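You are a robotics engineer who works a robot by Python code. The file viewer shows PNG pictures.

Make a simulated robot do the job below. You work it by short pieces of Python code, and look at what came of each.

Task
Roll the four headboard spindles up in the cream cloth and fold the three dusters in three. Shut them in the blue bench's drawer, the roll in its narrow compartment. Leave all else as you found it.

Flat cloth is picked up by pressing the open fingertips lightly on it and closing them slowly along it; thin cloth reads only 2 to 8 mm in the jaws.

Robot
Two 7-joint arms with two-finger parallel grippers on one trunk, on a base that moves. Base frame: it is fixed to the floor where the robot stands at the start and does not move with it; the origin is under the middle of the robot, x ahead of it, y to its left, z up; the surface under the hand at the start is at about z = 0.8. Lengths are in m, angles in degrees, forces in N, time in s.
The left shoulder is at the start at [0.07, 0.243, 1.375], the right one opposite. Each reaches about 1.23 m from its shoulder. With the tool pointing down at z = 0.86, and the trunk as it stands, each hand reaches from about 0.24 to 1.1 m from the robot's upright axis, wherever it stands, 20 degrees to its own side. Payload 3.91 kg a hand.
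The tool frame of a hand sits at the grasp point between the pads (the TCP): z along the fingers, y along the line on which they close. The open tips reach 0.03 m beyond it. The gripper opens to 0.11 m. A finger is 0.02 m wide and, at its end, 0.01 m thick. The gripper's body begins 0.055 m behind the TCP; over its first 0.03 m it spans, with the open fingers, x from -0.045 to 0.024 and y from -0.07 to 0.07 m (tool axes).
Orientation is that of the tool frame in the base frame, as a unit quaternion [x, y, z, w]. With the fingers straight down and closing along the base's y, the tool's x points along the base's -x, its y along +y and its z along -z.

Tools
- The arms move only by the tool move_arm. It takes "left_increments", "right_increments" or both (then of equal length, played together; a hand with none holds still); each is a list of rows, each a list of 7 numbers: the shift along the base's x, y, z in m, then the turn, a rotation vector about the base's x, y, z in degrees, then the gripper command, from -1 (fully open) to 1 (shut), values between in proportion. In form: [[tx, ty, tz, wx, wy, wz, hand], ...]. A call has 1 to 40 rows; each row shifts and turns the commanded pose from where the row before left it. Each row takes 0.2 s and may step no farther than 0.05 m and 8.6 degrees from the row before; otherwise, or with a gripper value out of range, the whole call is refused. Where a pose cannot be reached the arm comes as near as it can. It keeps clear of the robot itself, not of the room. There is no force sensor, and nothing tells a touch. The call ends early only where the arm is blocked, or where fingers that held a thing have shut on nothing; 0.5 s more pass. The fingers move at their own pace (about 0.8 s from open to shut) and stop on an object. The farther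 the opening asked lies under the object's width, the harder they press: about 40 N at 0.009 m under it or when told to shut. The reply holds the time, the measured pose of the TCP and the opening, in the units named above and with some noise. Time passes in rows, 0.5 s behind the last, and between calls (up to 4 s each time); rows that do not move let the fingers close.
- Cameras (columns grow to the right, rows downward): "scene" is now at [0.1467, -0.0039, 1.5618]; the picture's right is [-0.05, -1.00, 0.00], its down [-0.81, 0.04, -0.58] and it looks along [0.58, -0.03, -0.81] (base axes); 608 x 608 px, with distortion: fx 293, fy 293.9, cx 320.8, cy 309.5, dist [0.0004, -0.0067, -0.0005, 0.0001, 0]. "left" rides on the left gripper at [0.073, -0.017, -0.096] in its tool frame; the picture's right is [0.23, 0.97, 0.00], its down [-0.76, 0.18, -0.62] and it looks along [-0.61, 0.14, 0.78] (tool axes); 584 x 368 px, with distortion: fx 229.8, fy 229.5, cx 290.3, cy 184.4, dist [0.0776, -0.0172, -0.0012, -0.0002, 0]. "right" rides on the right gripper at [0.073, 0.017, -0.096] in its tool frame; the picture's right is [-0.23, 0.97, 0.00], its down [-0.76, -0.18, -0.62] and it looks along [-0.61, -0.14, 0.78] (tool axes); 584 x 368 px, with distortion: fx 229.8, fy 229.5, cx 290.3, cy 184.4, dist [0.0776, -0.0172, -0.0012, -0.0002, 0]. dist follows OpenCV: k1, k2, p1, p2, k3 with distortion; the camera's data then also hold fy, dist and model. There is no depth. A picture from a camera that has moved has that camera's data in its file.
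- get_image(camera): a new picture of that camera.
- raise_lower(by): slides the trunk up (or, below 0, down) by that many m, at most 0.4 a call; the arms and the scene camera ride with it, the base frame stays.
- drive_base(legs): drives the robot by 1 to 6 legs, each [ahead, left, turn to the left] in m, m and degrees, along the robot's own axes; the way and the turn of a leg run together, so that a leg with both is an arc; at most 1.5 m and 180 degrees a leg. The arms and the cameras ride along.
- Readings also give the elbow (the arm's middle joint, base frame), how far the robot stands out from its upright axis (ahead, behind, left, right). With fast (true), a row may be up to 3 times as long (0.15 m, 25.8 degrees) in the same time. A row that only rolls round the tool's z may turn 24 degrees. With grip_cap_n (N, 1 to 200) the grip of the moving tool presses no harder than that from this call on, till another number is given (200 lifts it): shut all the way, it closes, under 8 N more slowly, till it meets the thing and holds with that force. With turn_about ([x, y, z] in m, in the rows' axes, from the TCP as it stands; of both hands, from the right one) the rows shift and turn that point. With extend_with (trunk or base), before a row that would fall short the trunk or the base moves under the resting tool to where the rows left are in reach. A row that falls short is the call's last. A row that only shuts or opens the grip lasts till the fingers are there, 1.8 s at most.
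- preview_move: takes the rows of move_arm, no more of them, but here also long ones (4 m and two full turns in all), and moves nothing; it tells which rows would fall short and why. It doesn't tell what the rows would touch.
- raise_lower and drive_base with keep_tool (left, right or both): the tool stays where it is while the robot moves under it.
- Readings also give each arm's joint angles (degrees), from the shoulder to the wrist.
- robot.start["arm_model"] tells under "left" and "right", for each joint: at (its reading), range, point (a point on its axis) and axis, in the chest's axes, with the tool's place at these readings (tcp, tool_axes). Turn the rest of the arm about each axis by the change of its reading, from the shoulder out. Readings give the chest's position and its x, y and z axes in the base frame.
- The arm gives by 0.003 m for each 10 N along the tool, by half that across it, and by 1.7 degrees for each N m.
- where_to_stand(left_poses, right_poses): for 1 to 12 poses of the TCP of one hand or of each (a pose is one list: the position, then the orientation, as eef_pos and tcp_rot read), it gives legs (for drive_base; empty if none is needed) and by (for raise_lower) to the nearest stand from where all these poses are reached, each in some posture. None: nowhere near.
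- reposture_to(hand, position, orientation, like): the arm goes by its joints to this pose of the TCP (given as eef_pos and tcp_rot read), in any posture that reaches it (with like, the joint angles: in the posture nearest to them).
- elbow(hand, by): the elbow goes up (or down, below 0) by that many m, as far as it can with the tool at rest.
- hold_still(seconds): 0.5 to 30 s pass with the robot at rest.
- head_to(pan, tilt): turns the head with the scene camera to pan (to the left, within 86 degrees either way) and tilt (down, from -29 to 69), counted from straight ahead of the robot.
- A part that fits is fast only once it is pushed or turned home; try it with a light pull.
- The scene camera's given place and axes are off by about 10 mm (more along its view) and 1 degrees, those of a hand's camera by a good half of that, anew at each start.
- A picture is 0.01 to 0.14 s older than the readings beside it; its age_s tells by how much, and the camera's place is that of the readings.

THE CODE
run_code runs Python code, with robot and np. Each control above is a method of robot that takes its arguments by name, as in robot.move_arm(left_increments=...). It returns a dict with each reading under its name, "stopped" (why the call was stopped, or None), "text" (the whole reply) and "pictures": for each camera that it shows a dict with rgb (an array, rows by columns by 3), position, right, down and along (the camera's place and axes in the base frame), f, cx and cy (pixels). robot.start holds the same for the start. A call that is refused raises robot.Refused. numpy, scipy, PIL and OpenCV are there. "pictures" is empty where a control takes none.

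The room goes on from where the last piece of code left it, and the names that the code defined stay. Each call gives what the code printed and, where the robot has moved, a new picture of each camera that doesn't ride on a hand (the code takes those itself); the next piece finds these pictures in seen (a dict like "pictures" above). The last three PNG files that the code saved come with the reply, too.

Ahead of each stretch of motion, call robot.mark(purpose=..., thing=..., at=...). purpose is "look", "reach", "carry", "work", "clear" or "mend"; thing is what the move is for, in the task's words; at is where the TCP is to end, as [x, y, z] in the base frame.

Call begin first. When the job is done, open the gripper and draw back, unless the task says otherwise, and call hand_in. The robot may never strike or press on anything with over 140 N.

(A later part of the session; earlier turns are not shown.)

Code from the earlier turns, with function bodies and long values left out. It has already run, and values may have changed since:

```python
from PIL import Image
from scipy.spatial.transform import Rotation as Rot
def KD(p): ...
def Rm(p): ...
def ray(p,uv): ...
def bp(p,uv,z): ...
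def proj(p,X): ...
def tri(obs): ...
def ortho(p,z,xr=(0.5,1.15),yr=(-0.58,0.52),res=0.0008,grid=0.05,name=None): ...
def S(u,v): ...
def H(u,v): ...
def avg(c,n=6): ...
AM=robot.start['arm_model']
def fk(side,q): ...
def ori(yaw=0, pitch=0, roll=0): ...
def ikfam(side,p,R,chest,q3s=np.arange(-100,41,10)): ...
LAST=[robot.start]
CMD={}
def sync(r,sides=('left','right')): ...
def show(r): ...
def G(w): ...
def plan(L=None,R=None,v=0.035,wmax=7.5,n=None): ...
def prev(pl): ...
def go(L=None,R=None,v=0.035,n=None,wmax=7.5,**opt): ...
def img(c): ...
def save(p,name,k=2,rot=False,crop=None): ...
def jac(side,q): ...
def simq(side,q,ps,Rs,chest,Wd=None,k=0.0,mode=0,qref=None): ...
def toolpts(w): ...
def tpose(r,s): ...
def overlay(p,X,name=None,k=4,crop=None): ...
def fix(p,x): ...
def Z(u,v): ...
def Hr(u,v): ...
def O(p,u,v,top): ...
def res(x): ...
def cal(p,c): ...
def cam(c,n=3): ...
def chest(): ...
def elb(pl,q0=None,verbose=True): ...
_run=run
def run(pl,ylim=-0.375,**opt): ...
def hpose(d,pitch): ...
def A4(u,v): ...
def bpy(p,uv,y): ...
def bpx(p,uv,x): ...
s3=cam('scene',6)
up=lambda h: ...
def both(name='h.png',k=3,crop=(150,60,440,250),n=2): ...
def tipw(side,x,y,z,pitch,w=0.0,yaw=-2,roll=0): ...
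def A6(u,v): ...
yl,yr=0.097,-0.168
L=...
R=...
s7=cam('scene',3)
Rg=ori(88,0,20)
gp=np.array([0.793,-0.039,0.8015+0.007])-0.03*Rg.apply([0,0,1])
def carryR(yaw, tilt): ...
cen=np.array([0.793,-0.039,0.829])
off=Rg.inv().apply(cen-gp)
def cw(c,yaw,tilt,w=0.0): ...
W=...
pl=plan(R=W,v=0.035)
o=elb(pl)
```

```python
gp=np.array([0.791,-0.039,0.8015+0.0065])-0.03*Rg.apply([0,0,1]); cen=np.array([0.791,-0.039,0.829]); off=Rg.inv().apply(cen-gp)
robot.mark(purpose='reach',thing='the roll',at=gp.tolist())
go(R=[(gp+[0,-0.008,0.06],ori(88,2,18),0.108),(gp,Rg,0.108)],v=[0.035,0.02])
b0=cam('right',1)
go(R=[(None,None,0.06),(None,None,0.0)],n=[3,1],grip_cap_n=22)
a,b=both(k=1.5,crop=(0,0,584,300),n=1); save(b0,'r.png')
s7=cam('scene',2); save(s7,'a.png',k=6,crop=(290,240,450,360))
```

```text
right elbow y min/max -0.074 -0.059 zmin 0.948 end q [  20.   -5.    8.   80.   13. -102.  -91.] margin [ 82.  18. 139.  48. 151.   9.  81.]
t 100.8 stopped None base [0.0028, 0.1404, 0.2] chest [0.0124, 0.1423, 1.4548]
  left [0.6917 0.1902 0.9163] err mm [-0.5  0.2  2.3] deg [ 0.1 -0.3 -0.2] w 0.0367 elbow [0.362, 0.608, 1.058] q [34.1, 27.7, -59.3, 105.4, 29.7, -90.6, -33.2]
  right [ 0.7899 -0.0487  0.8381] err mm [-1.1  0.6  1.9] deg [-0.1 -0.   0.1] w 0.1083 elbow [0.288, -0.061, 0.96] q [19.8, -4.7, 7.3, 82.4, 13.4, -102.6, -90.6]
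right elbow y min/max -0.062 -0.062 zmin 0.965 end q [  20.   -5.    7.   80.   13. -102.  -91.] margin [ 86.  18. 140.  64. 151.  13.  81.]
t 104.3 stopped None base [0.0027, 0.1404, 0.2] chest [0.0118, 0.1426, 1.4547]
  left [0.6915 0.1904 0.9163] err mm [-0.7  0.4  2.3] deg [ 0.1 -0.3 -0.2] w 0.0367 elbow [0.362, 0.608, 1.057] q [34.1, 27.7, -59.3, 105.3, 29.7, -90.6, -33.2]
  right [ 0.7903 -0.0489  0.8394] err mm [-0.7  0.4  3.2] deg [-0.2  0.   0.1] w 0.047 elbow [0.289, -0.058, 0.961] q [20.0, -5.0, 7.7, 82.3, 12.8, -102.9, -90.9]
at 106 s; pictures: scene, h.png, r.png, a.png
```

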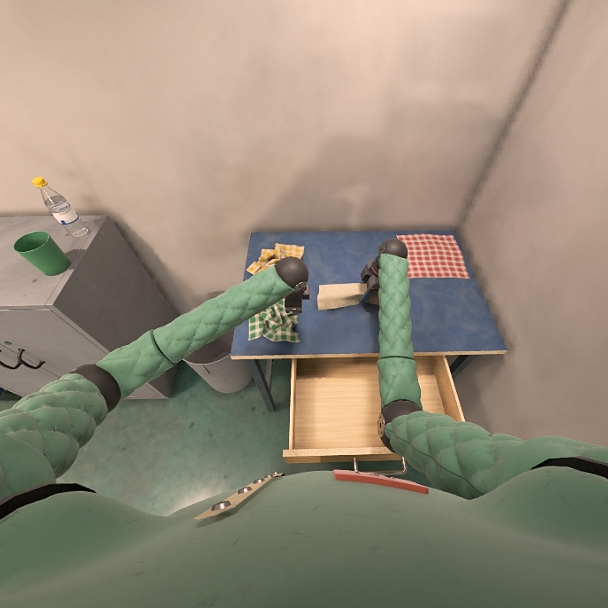

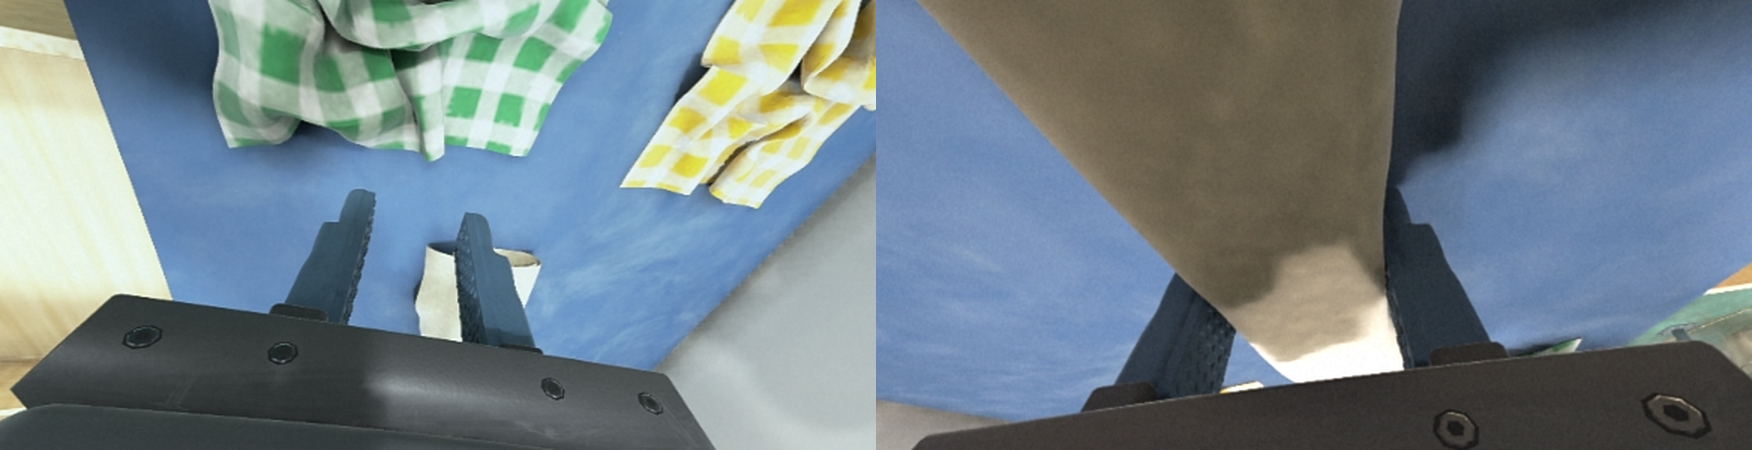

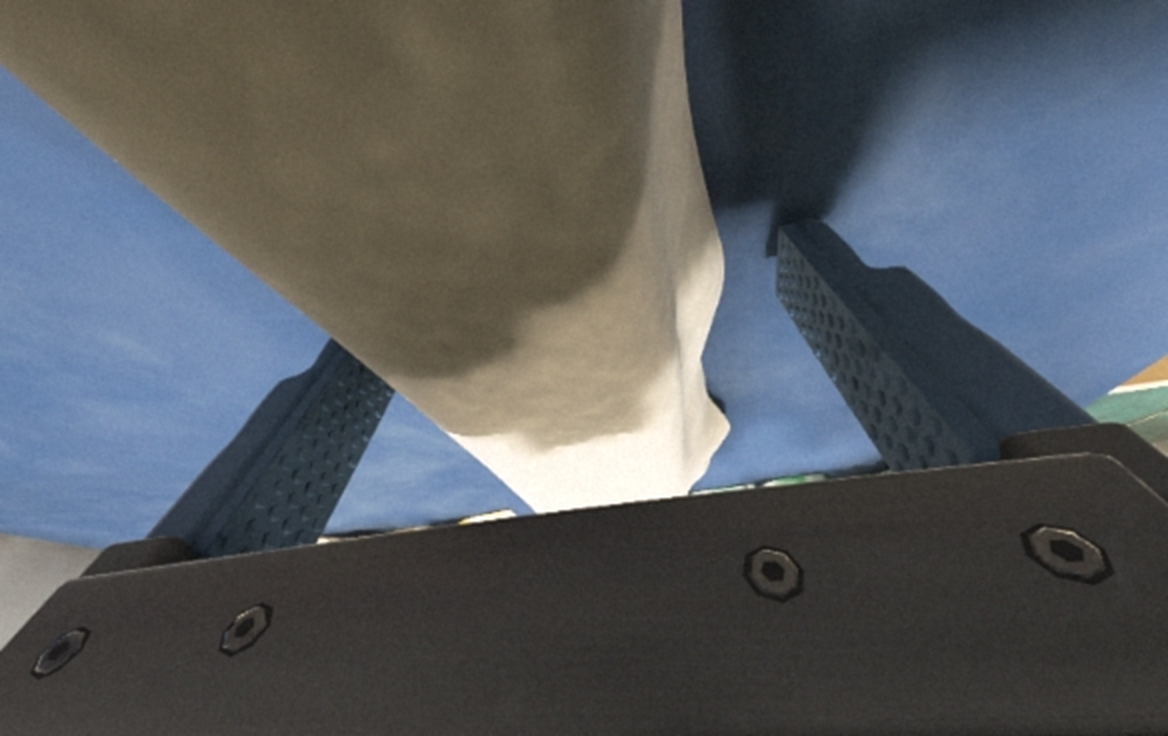

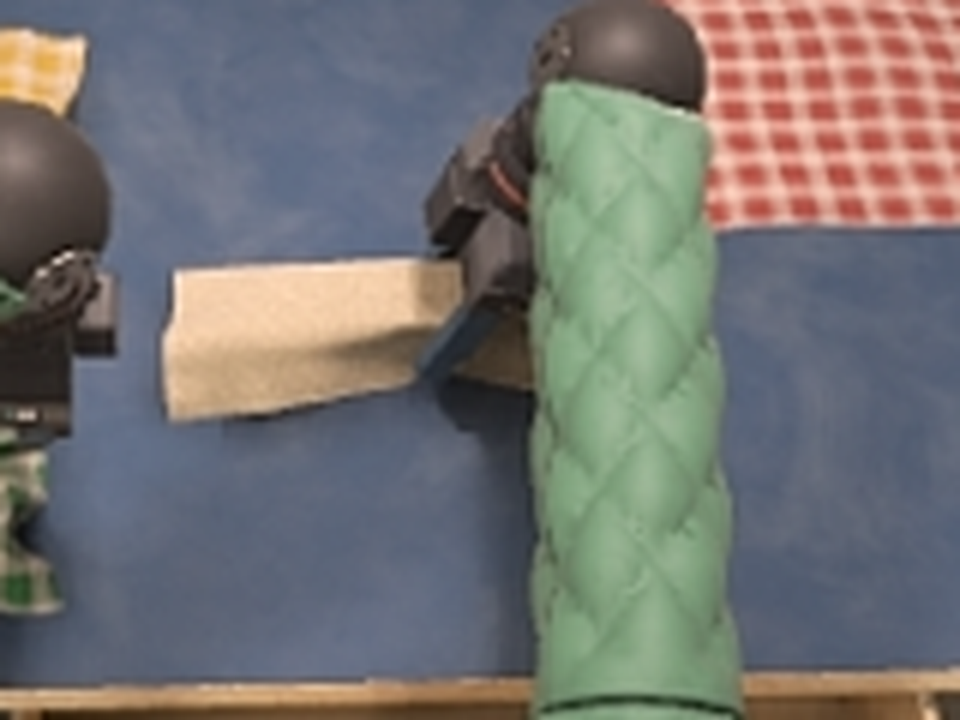

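```python
CY=-0.216
W=[cw([0.788,-0.040,0.86],0,0),cw([0.74,-0.07,0.895],-12,0),cw([0.58,-0.16,0.905],-55,3),cw([0.42,CY+0.001,0.86],-89.5,14),cw([0.40,CY+0.002,0.825],-89.5,20)]
pl=plan(R=W,v=[0.015,0.035,0.04,0.04,0.025]); prev(pl)
robot.mark(purpose='carry',thing='the roll',at=cw([0.485,CY,0.686],-89.5,0)[0].tolist())
run(pl)
b=cam('right',1); save(b,'r.png')
s7=cam('scene',2); save(s7,'a.png',k=5,crop=(330,330,520,490))
```

```text
18 rows: every row is in reach
right elbow y min/max -0.059 0.111 zmin 0.932 end q [ -10.  -25.   33.  125.  -15. -102.  -40.] margin [ 56.  -2. 113.  16. 149.   6.  81.]
t 114.9 stopped stopped in row 9 (right hand): the arm was blocked; the commanded pose is now the measured one base [0.0027, 0.1404, 0.2] chest [0.0116, 0.1399, 1.4547]
  left [0.6917 0.1885 0.9164] err mm [-0.5 -1.5  2.4] deg [ 0.2 -0.4 -0.2] w 0.0367 elbow [0.362, 0.607, 1.057] q [34.1, 27.7, -59.3, 105.3, 29.7, -90.6, -33.2]
  right [ 0.6875 -0.1079  0.9107] err mm [294.7 106.2  75.4] deg [ 11.4 -16.9  63.4] w 0.0448 elbow [0.229, -0.426, 1.052] q [17.2, 39.0, -31.3, 105.7, 52.4, -81.5, -28.2]
t: 114.9
left_eef_pos: [0.6917, 0.1885, 0.9164]
left_tcp_rot: [0.714, 0.687, 0.097, 0.092]
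left_width: 0.0367
left_joint angles: [34.1, 27.7, -59.3, 105.3, 29.7, -90.6, -33.2]
left_elbow: [0.362, 0.607, 1.057]
right_eef_pos: [0.6875, -0.1079, 0.9107]
right_tcp_rot: [-0.512, 0.843, 0.097, 0.137]
right_width: 0.0448
right_joint angles: [17.2, 39.0, -31.3, 105.7, 52.4, -81.5, -28.2]
right_elbow: [0.229, -0.426, 1.052]
right joints allow a turn about the tool's z of: [210.0, -150.0]
trunk travel left (down, up): [-0.901, 0.039]
robot x, y, heading: [0.0027, 0.1404, 0.2]
stands out: [0.74, 0.27, 0.56, 0.67]
chest position: [0.0116, 0.1399, 1.4547]
chest axes: [[1.0, 0.0013, -0.008], [-0.0013, 1.0, 0.0009], [0.008, -0.0009, 1.0]]
head pan, tilt: [-2.9, 54.0]
stopped in row 9 (right hand): the arm was blocked; the commanded pose is now the measured one
Traceback (most recent call last):
  File "code37", line 6, in <module>
    run(pl)
    ~~~^^^^
  File "code11", line 18, in run
    return _run(pl,**opt)
  File "code6", line 66, in run
    show(r); print(r['text']); raise RuntimeError('stopped: %s'%r['stopped'])
                               ^^^^^^^^^^^^^^^^^^^^^^^^^^^^^^^^^^^^^^^^^^^^^^
RuntimeError: stopped: stopped in row 9 (right hand): the arm was blocked; the commanded pose is now the measured one
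at 115 s; pictures: scene
```

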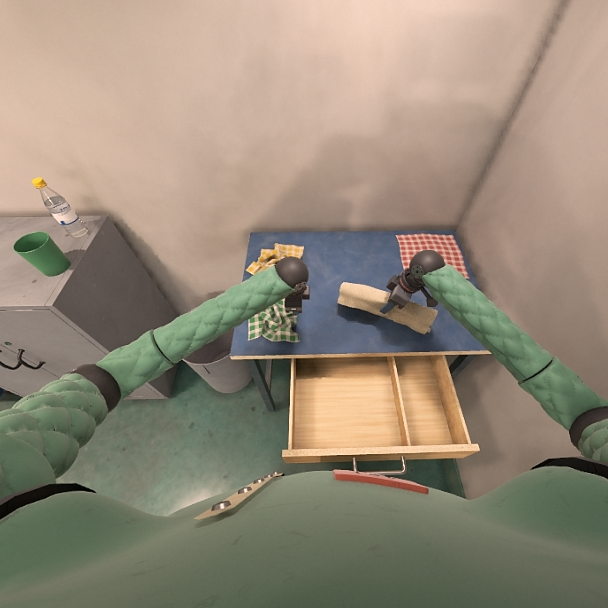

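```python
sync(LAST[0],('right',)); CMD['right'][2]=0.0
def swivel(side,q,dz):
    q=np.array(q,float); p0,R0_,o=fk(side,q); z0=o[3][2]
    for it in range(400):
        p,R,J=jac(side,q); z=fk(side,q)[2][3][2]
        n=np.linalg.svd(J)[2][-1]; dzn=(fk(side,q+n*0.01)[2][3][2]-z)/0.01
        err=z0+dz-z
        if abs(err)<3e-4 or abs(dzn)<1e-5: break
        e=np.r_[p0-p,Rot.from_matrix(R0_@R.T).as_rotvec()]
        q=q+n*np.clip(err/dzn,-1.5,1.5)+np.degrees(np.linalg.pinv(J)@e)
    return q
W=[cw([0.58,-0.16,0.905],-55,3),cw([0.42,CY+0.001,0.86],-89.5,14),cw([0.40,CY+0.002,0.825],-89.5,20),cw([0.40,CY+0.002,0.765],-89.5,20),cw([0.465,CY,0.735],-89.5,14),cw([0.485,CY,0.687],-89.5,0)]
pl=plan(R=W,v=0.035)
q=LAST[0]['right_joint angles']
for dz in(-0.03,-0.05,-0.07,-0.085,-0.1):
    q1=swivel('right',q,dz); print(dz,q1.round(0),(fk('right',q1)[2][3]+chest()).round(3))
    o=elb(pl,{'right':q1}); print('    ',o['right'][1][::4].round(2).tolist())
```

```text
-0.03 [ 14.  34. -25. 106.  49. -86. -32.] [ 0.216 -0.395  1.024]
right elbow y min/max -0.421 -0.337 zmin 0.985 end q [-20.  26. -10. 106.  15. -62.  19.] margin [ 42.  49. 124.  16. 117.  21. 147.]
     [[0.19, -0.4, 1.02], [0.05, -0.42, 1.02], [-0.07, -0.39, 1.02], [-0.08, -0.38, 1.01], [-0.05, -0.35, 0.99]]
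-0.05 [ 12.  31. -21. 106.  46. -89. -35.] [ 0.207 -0.368  1.004]
right elbow y min/max -0.380 -0.294 zmin 0.969 end q [-21.  21.  -5. 106.  14. -63.  13.] margin [ 42.  44. 128.  16. 120.  18. 144.]
     [[0.18, -0.37, 1.0], [0.04, -0.38, 0.99], [-0.09, -0.34, 1.0], [-0.09, -0.33, 0.99], [-0.06, -0.31, 0.97]]
-0.07 [ 11.  27. -16. 106.  43. -92. -38.] [ 0.199 -0.335  0.984]
right elbow y min/max -0.339 -0.246 zmin 0.955 end q [-21.  15.  -0. 106.  13. -65.   6.] margin [ 42.  38. 133.  16. 123.  15. 140.]
     [[0.17, -0.34, 0.98], [0.03, -0.33, 0.97], [-0.1, -0.28, 0.97], [-0.1, -0.27, 0.97], [-0.07, -0.26, 0.96]]
-0.085 [ 10.  23. -13. 106.  40. -95. -41.] [ 0.193 -0.305  0.969]
right elbow y min/max -0.304 -0.205 zmin 0.944 end q [-21.  11.   4. 106.  12. -66.   1.] margin [ 42.  34. 137.  16. 126.  13. 137.]
     [[0.16, -0.3, 0.96], [0.02, -0.29, 0.95], [-0.1, -0.23, 0.96], [-0.11, -0.23, 0.96], [-0.07, -0.21, 0.94]]
-0.1 [  9.  18.  -9. 106.  36. -98. -45.] [ 0.188 -0.268  0.954]
right elbow y min/max -0.265 -0.157 zmin 0.933 end q [-21.   5.   8. 106.  10. -67.  -5.] margin [ 43.  28. 137.  16. 130.  12. 132.]
     [[0.16, -0.26, 0.95], [0.02, -0.24, 0.93], [-0.09, -0.18, 0.94], [-0.11, -0.17, 0.95], [-0.07, -0.16, 0.94]]
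at 115 s; pictures: none, as the robot has not moved
```

```python
def run(pl,ylim=-0.365,mmin=3.5,**opt):
    o=elb(pl)
    for s in o:
        q,e=o[s]; rg=np.array(AM[s]['range'])
        if np.minimum(q-rg[:,0],rg[:,1]-q).min()<mmin: raise RuntimeError(s+' joint limit near')
        if s=='right' and e[:,1].min()<ylim: raise RuntimeError('right elbow too near the wall')
        c=chest()
        if (np.hypot(e[:,0]-0.0,e[:,1]-c[1])<0.24).any(): raise RuntimeError(s+' elbow near trunk')
    return _run(pl,**opt)
robot.mark(purpose='mend',thing='right elbow away from the wall',at=CMD['right'][0].tolist())
r=robot.elbow(hand='right',by=-0.085); show(r)
robot.mark(purpose='carry',thing='the roll',at=cw([0.485,CY,0.686],-89.5,0)[0].tolist())
go(R=W[:3],v=[0.035,0.04,0.025])
b=cam('right',1); save(b,'r.png')
s7=cam('scene',2); save(s7,'a.png',k=5,crop=(330,330,520,490))
```

```text
t 116.8 stopped None base [0.0027, 0.1404, 0.2] chest [0.0114, 0.1402, 1.4545]
  left [0.6917 0.1889 0.9163] err mm [-0.5 -1.1  2.3] deg [ 0.2 -0.4 -0.2] w 0.0367 elbow [0.362, 0.607, 1.057] q [34.1, 27.7, -59.3, 105.2, 29.8, -90.6, -33.3]
  right [ 0.6878 -0.1078  0.9108] err mm [0.3 0.1 0.1] deg [ 0.  -0.   0.1] w 0.0446 elbow [0.1901, -0.296, 0.963] q [9.5, 21.9, -11.8, 105.6, 39.0, -95.7, -42.0]
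right elbow y min/max -0.295 -0.222 zmin 0.944 end q [ -23.   12.    6.  125.   14. -102.    3.] margin [ 43.  35. 138.  16. 127.  13. 136.]
t 120.6 stopped None base [0.0027, 0.1404, 0.2] chest [0.0077, 0.1405, 1.4543]
  left [0.6917 0.1891 0.9163] err mm [-0.5 -0.9  2.3] deg [ 0.2 -0.4 -0.2] w 0.0367 elbow [0.363, 0.606, 1.057] q [34.2, 27.6, -59.3, 104.8, 29.9, -90.5, -33.5]
  right [ 0.3935 -0.2114  0.8354] err mm [0.7 2.7 0.1] deg [-0.3 -0.2  0. ] w 0.0443 elbow [-0.108, -0.221, 0.957] q [-23.7, 12.3, 6.3, 125.6, 14.0, -101.8, 3.7]
at 121 s; pictures: scene, r.png, a.png
```

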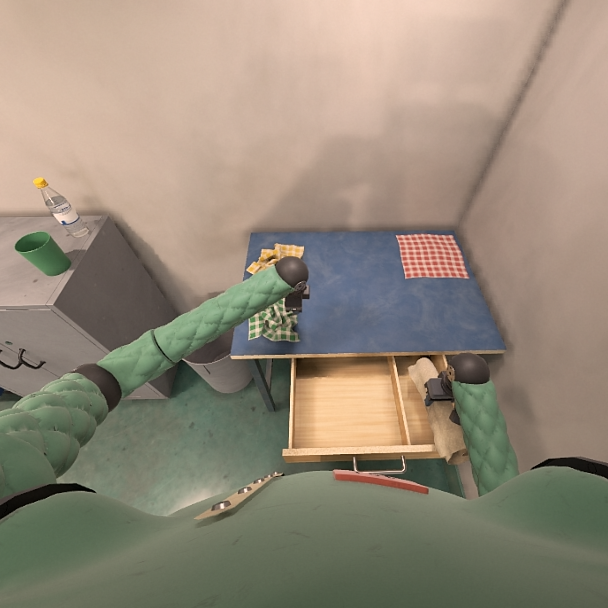

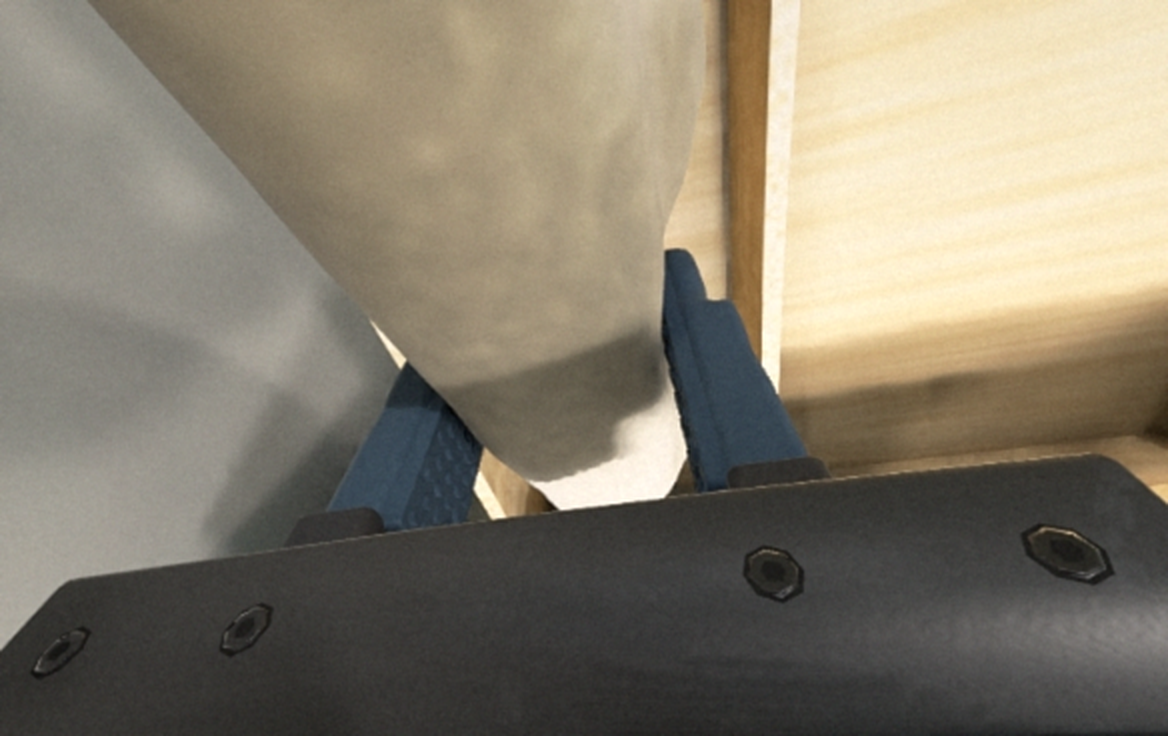

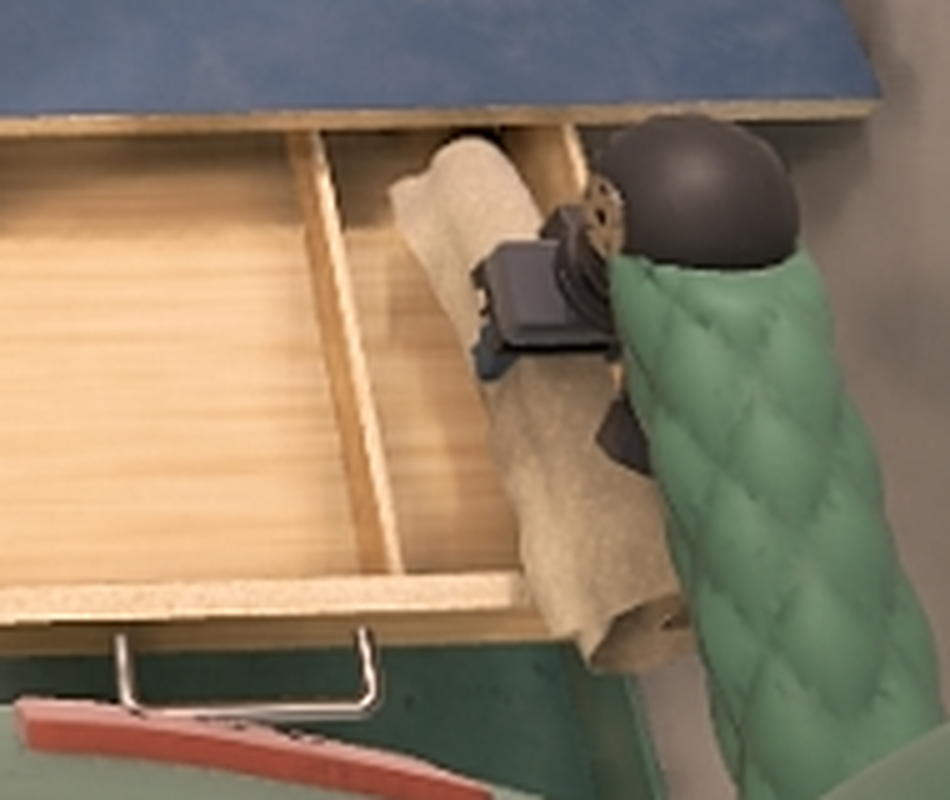

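```python
CY=-0.209
W=[cw([0.402,CY+0.002,0.775],-89.5,20),cw([0.435,CY+0.001,0.755],-89.5,18),cw([0.475,CY,0.732],-89.5,12),cw([0.487,CY,0.70],-89.5,2),cw([0.487,CY,0.687],-89.5,0)]
go(R=W,v=[0.022,0.02,0.02,0.016,0.007])
b=cam('right',1); save(b,'r.png')
s7=cam('scene',2); save(s7,'a.png',k=5,crop=(330,330,520,490))
```

```text
right elbow y min/max -0.219 -0.192 zmin 0.938 end q [-21.   9.   4. 106.  11. -66.   0.] margin [ 43.  32. 141.  22. 150.  15. 169.]
t 123.7 stopped None base [0.0027, 0.1404, 0.2] chest [0.002, 0.1442, 1.4555]
  left [0.6909 0.1909 0.916 ] err mm [-1.3  0.9  2. ] deg [ 0.  -0.4 -0.2] w 0.0367 elbow [0.364, 0.604, 1.058] q [34.3, 27.4, -59.4, 104.1, 29.9, -90.1, -33.7]
  right [ 0.4792 -0.2062  0.7207] err mm [ 2.5  2.9 26.5] deg [ 1.  -1.1  0.2] w 0.0408 elbow [-0.088, -0.195, 0.946] q [-21.3, 9.6, 4.8, 109.4, 12.5, -67.5, 0.0]
at 125 s; pictures: scene, r.png, a.png
```

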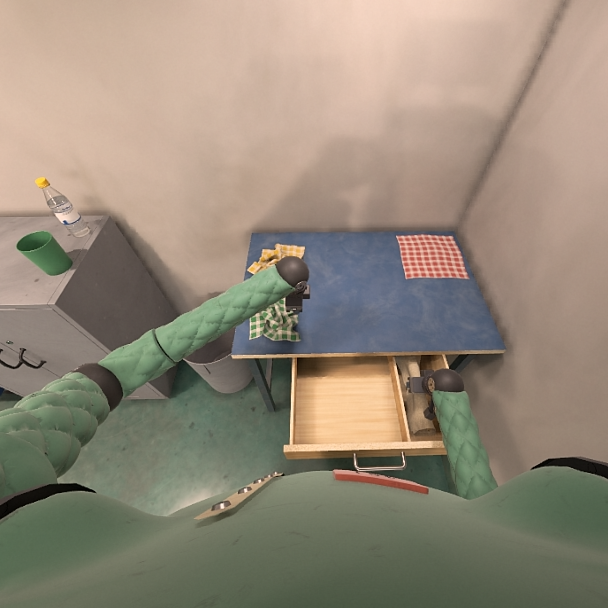

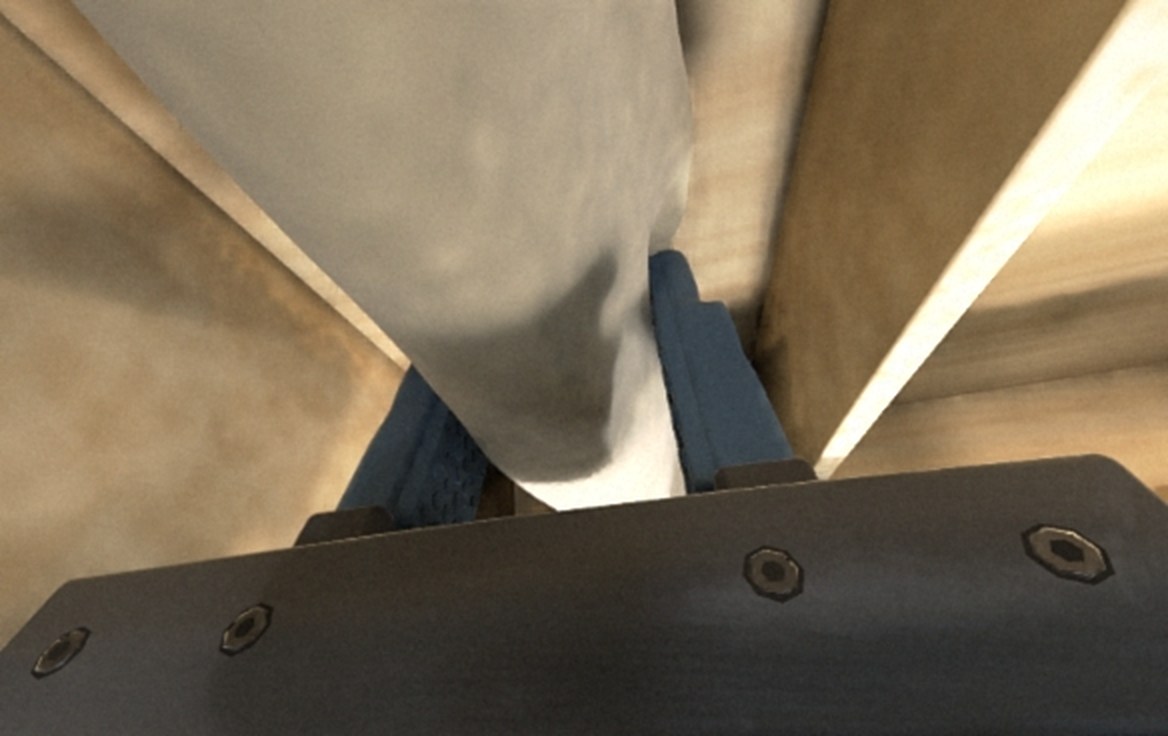

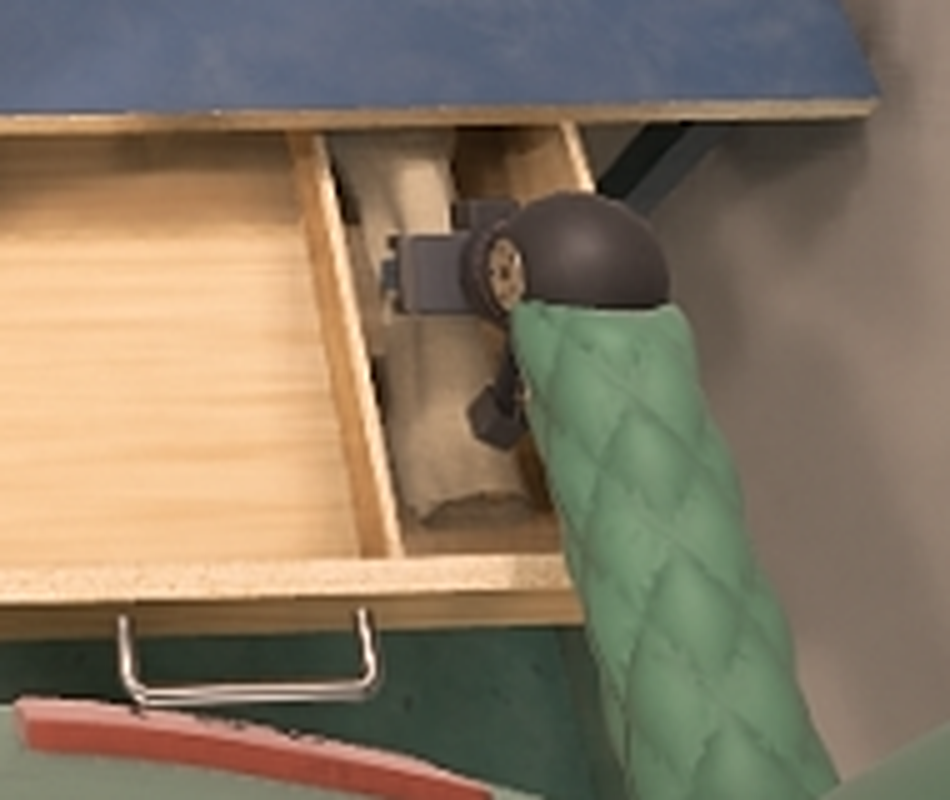

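```python
robot.mark(purpose='mend',thing='the roll, ease the press',at=[0.478,-0.208,0.721])
p,R,w=CMD['right']
go(R=[(p+[0.001,0.001,0.0265],R,0.0)],n=[2])
b=cam('right',2); save(b,'r.png')
s7=cam('scene',2); save(s7,'a.png',k=5,crop=(330,330,520,490))
for z in(0.66,0.675,0.689): print(z,'divider foot',bp(b,[H(828,5),H(768,290)],z).round(3).tolist(),'right wall foot',bp(b,[H(5,25),H(400,370)],z).round(3).tolist())
for z in(0.72,0.74,0.755): print(z,'divider top',bp(b,[H(1125,5),H(815,465),H(1166,75),H(830,475)],z).round(3).tolist())
```

```text
right elbow y min/max -0.193 -0.191 zmin 0.942 end q [-20.  10.   4. 108.  11. -69.   0.] margin [ 46.  33. 143.  36. 153.  46. 172.]
t 127.0 stopped None base [0.0027, 0.1404, 0.2] chest [0.0072, 0.141, 1.4548]
  left [0.6915 0.1894 0.9173] err mm [-0.7 -0.6  3.3] deg [ 0.1 -0.3 -0.2] w 0.0367 elbow [0.363, 0.606, 1.058] q [34.2, 27.6, -59.3, 104.8, 29.9, -90.5, -33.5]
  right [ 0.4786 -0.2051  0.7239] err mm [0.9 3.  3.2] deg [-0.4 -0.3 -0.2] w 0.0267 elbow [-0.09, -0.192, 0.946] q [-21.5, 9.3, 4.4, 110.6, 10.2, -68.9, 0.9]
0.66 divider foot [[0.453, -0.135, 0.66], [0.55, -0.138, 0.66]] right wall foot [[0.413, -0.302, 0.66], [0.554, -0.304, 0.66]]
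0.675 divider foot [[0.446, -0.142, 0.675], [0.53, -0.143, 0.675]] right wall foot [[0.411, -0.288, 0.675], [0.534, -0.289, 0.675]]
0.689 divider foot [[0.438, -0.147, 0.689], [0.512, -0.149, 0.689]] right wall foot [[0.408, -0.274, 0.689], [0.515, -0.275, 0.689]]
0.72 divider top [[0.432, -0.127, 0.72], [0.593, -0.132, 0.72], [0.444, -0.116, 0.72], [0.61, -0.123, 0.72]]
0.74 divider top [[0.419, -0.146, 0.74], [0.526, -0.149, 0.74], [0.426, -0.139, 0.74], [0.537, -0.143, 0.74]]
0.755 divider top [[0.408, -0.161, 0.755], [0.476, -0.163, 0.755], [0.413, -0.156, 0.755], [0.483, -0.159, 0.755]]
at 128 s; pictures: scene, r.png, a.png
```

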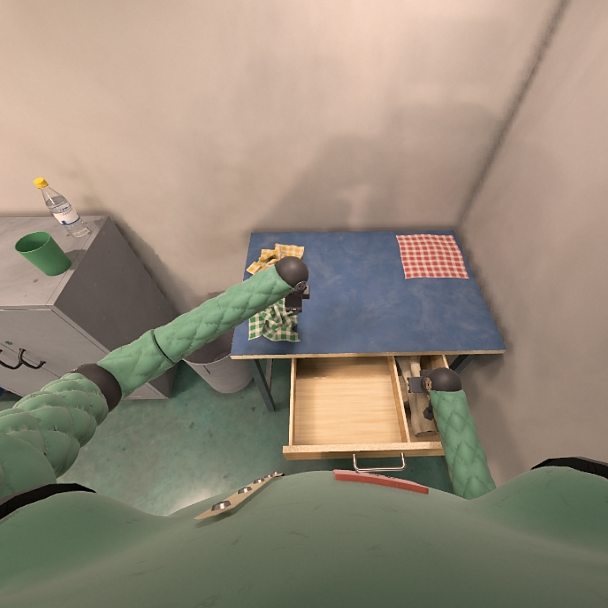

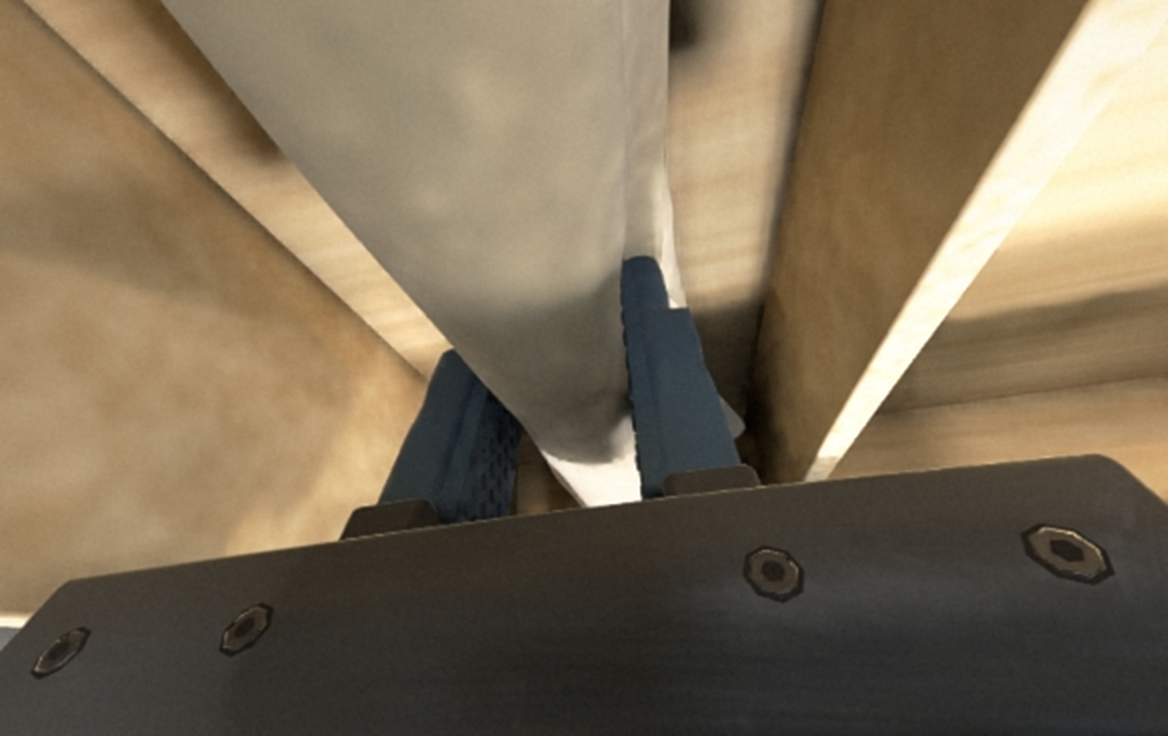

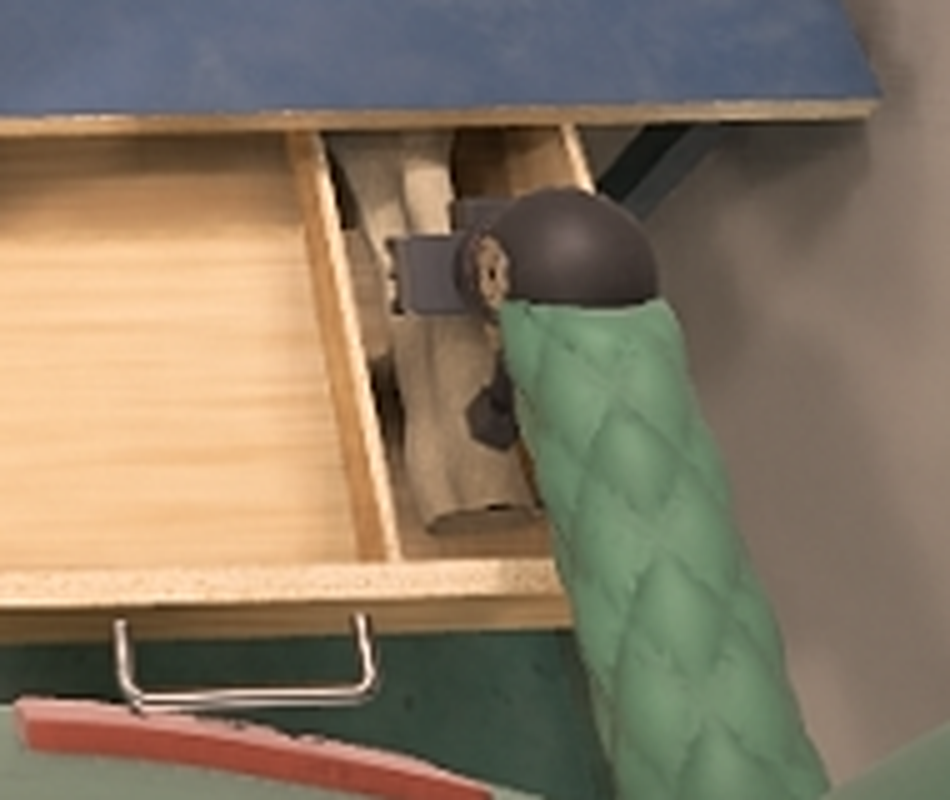

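```python
robot.mark(purpose='clear',thing='the roll',at=[0.44,-0.208,0.80])
p,R,w=CMD['right']
go(R=[(p,R,0.03),(p,R,0.08)],n=[1,6])
b=cam('right',2); save(b,'r.png')
s7=cam('scene',2); save(s7,'a.png',k=8,crop=(380,345,480,455))
```

```text
right elbow y min/max -0.194 -0.194 zmin 0.943 end q [-21.  10.   4. 109.  11. -69.   1.] margin [ 45.  33. 143.  35. 153.  46. 171.]
t 130.6 stopped None base [0.0027, 0.1404, 0.2] chest [0.0076, 0.1409, 1.4547]
  left [0.6915 0.1893 0.9167] err mm [-0.7 -0.7  2.7] deg [ 0.1 -0.3 -0.2] w 0.0367 elbow [0.363, 0.606, 1.058] q [34.2, 27.6, -59.3, 104.8, 29.9, -90.4, -33.5]
  right [ 0.4781 -0.2051  0.7205] err mm [ 0.4  3.  -0.2] deg [-0.2  0.1 -0.3] w 0.0802 elbow [-0.09, -0.192, 0.946] q [-21.4, 9.3, 4.4, 110.2, 10.5, -69.0, 0.9]
at 132 s; pictures: scene, r.png, a.png
```

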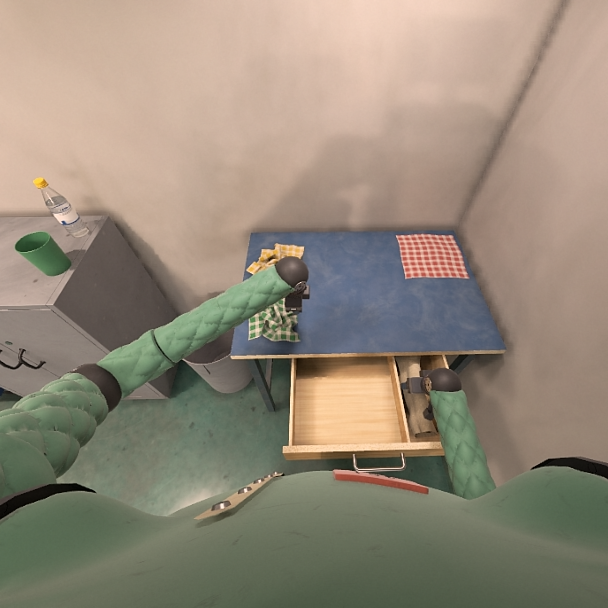

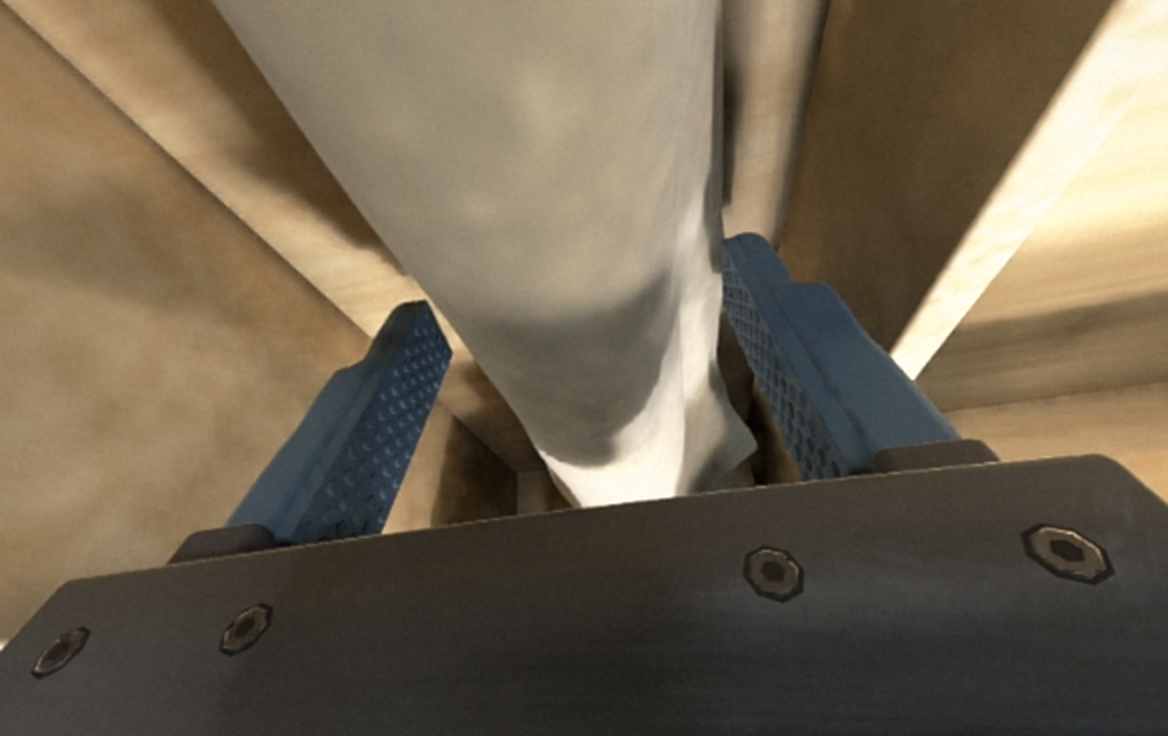

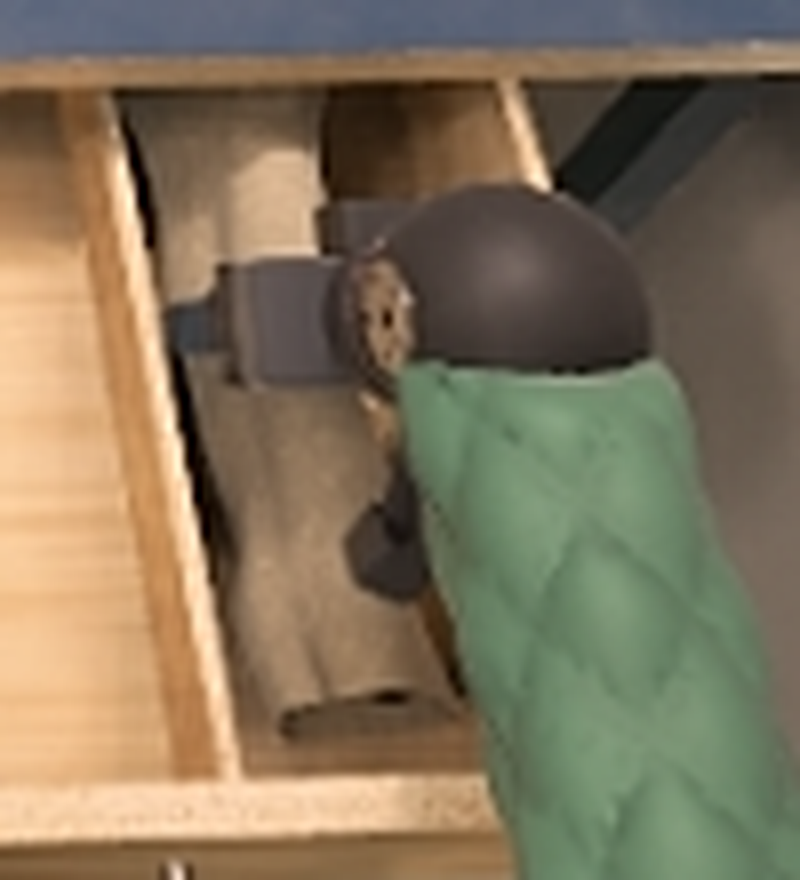

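```python
go(R=[([0.465,-0.208,0.78],ori(-1.5,18),0.08),([0.44,-0.215,0.86],ori(5,8),0.07)],v=[0.02,0.03])
b=cam('right',3); save(b,'r.png',rot=180)
s7=cam('scene',6); save(s7,'a.png',k=8,crop=(380,345,480,455))
```

```text
right elbow y min/max -0.246 -0.196 zmin 0.944 end q [-20.  15.   5. 125.  16. -97.  -0.] margin [ 44.  33. 142.  19. 148.  18. 170.]
t 134.7 stopped None base [0.0027, 0.1404, 0.2] chest [0.0077, 0.1402, 1.4549]
  left [0.6916 0.1888 0.9164] err mm [-0.6 -1.2  2.4] deg [ 0.2 -0.4 -0.2] w 0.0367 elbow [0.363, 0.606, 1.058] q [34.2, 27.6, -59.3, 104.8, 29.9, -90.4, -33.5]
  right [ 0.4402 -0.2118  0.8607] err mm [0.2 3.2 0.7] deg [-0.3 -0.3  0. ] w 0.0702 elbow [-0.083, -0.244, 0.956] q [-21.1, 14.9, 5.0, 126.3, 15.2, -96.6, -0.1]
at 135 s; pictures: scene, r.png, a.png
```

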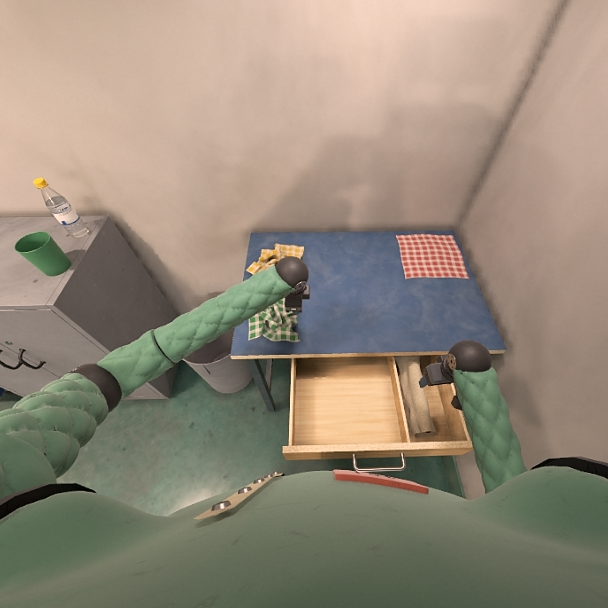

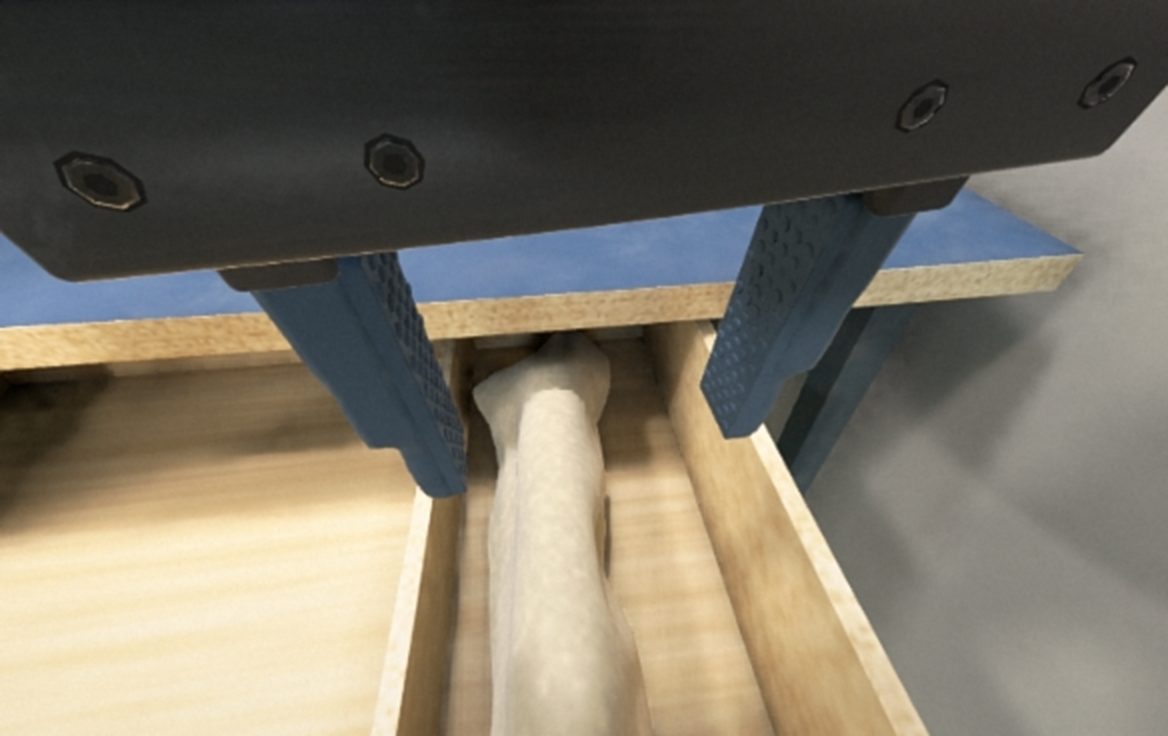

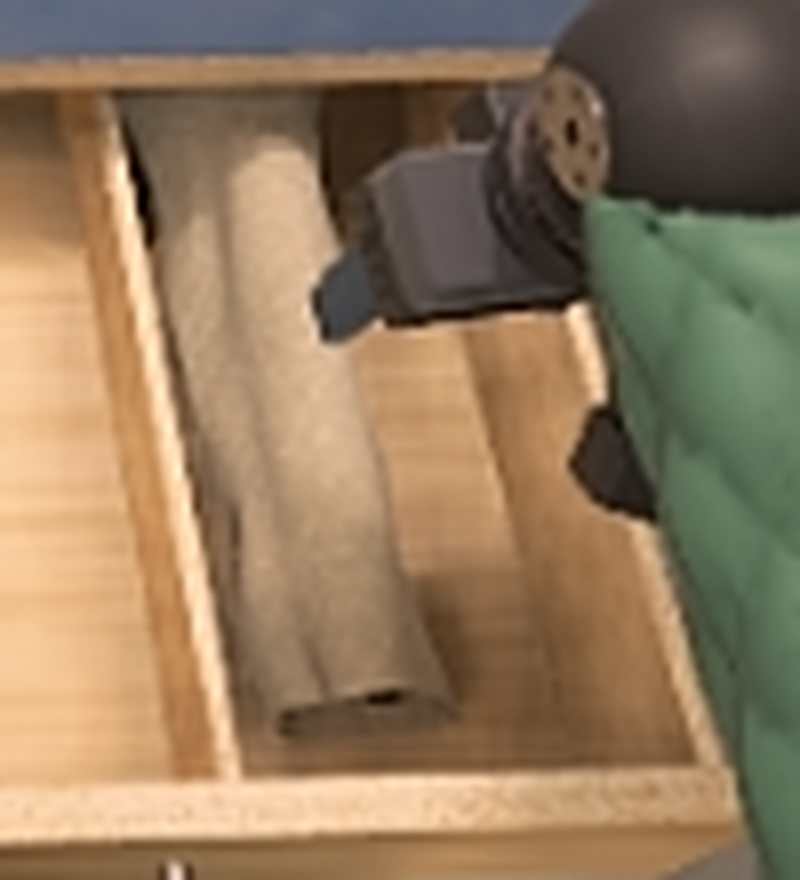

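```python
b=cam('right',10)
im=Image.fromarray((255*(b['rgb']/255.)**0.75).astype(np.uint8)).rotate(180)
im.crop((220,150,340,250)).resize((1200,1000),Image.BICUBIC).save('a.png')
im.crop((220,220,360,368)).resize((980,1036),Image.BICUBIC).save('b.png')
print('back wall foot',bp(b,[Hr(500,347),Hr(630,338),Hr(200,373)],0.67).round(3))
print('cloth far end',bp(b,[Hr(475,388),Hr(540,352),Hr(605,352)],0.675).round(3))
def A8(u,v): return (380+(u+.5)/8-.5,345+(v+.5)/8-.5)
print('near end',bp(s7,[A8(282,738),A8(460,715)],0.672).round(3),'front wall',bp(s7,[A8(300,778)],0.766).round(3))
```

```text
back wall foot [[ 0.677 -0.165  0.67 ]
 [ 0.673 -0.281  0.67 ]
 [ 0.678  0.068  0.67 ]]
cloth far end [[ 0.625 -0.147  0.675]
 [ 0.66  -0.199  0.675]
 [ 0.652 -0.254  0.675]]
near end [[ 0.334 -0.172  0.672]
 [ 0.339 -0.245  0.672]] front wall [[ 0.301 -0.145  0.766]]
at 135 s; pictures: a.png, b.png
```

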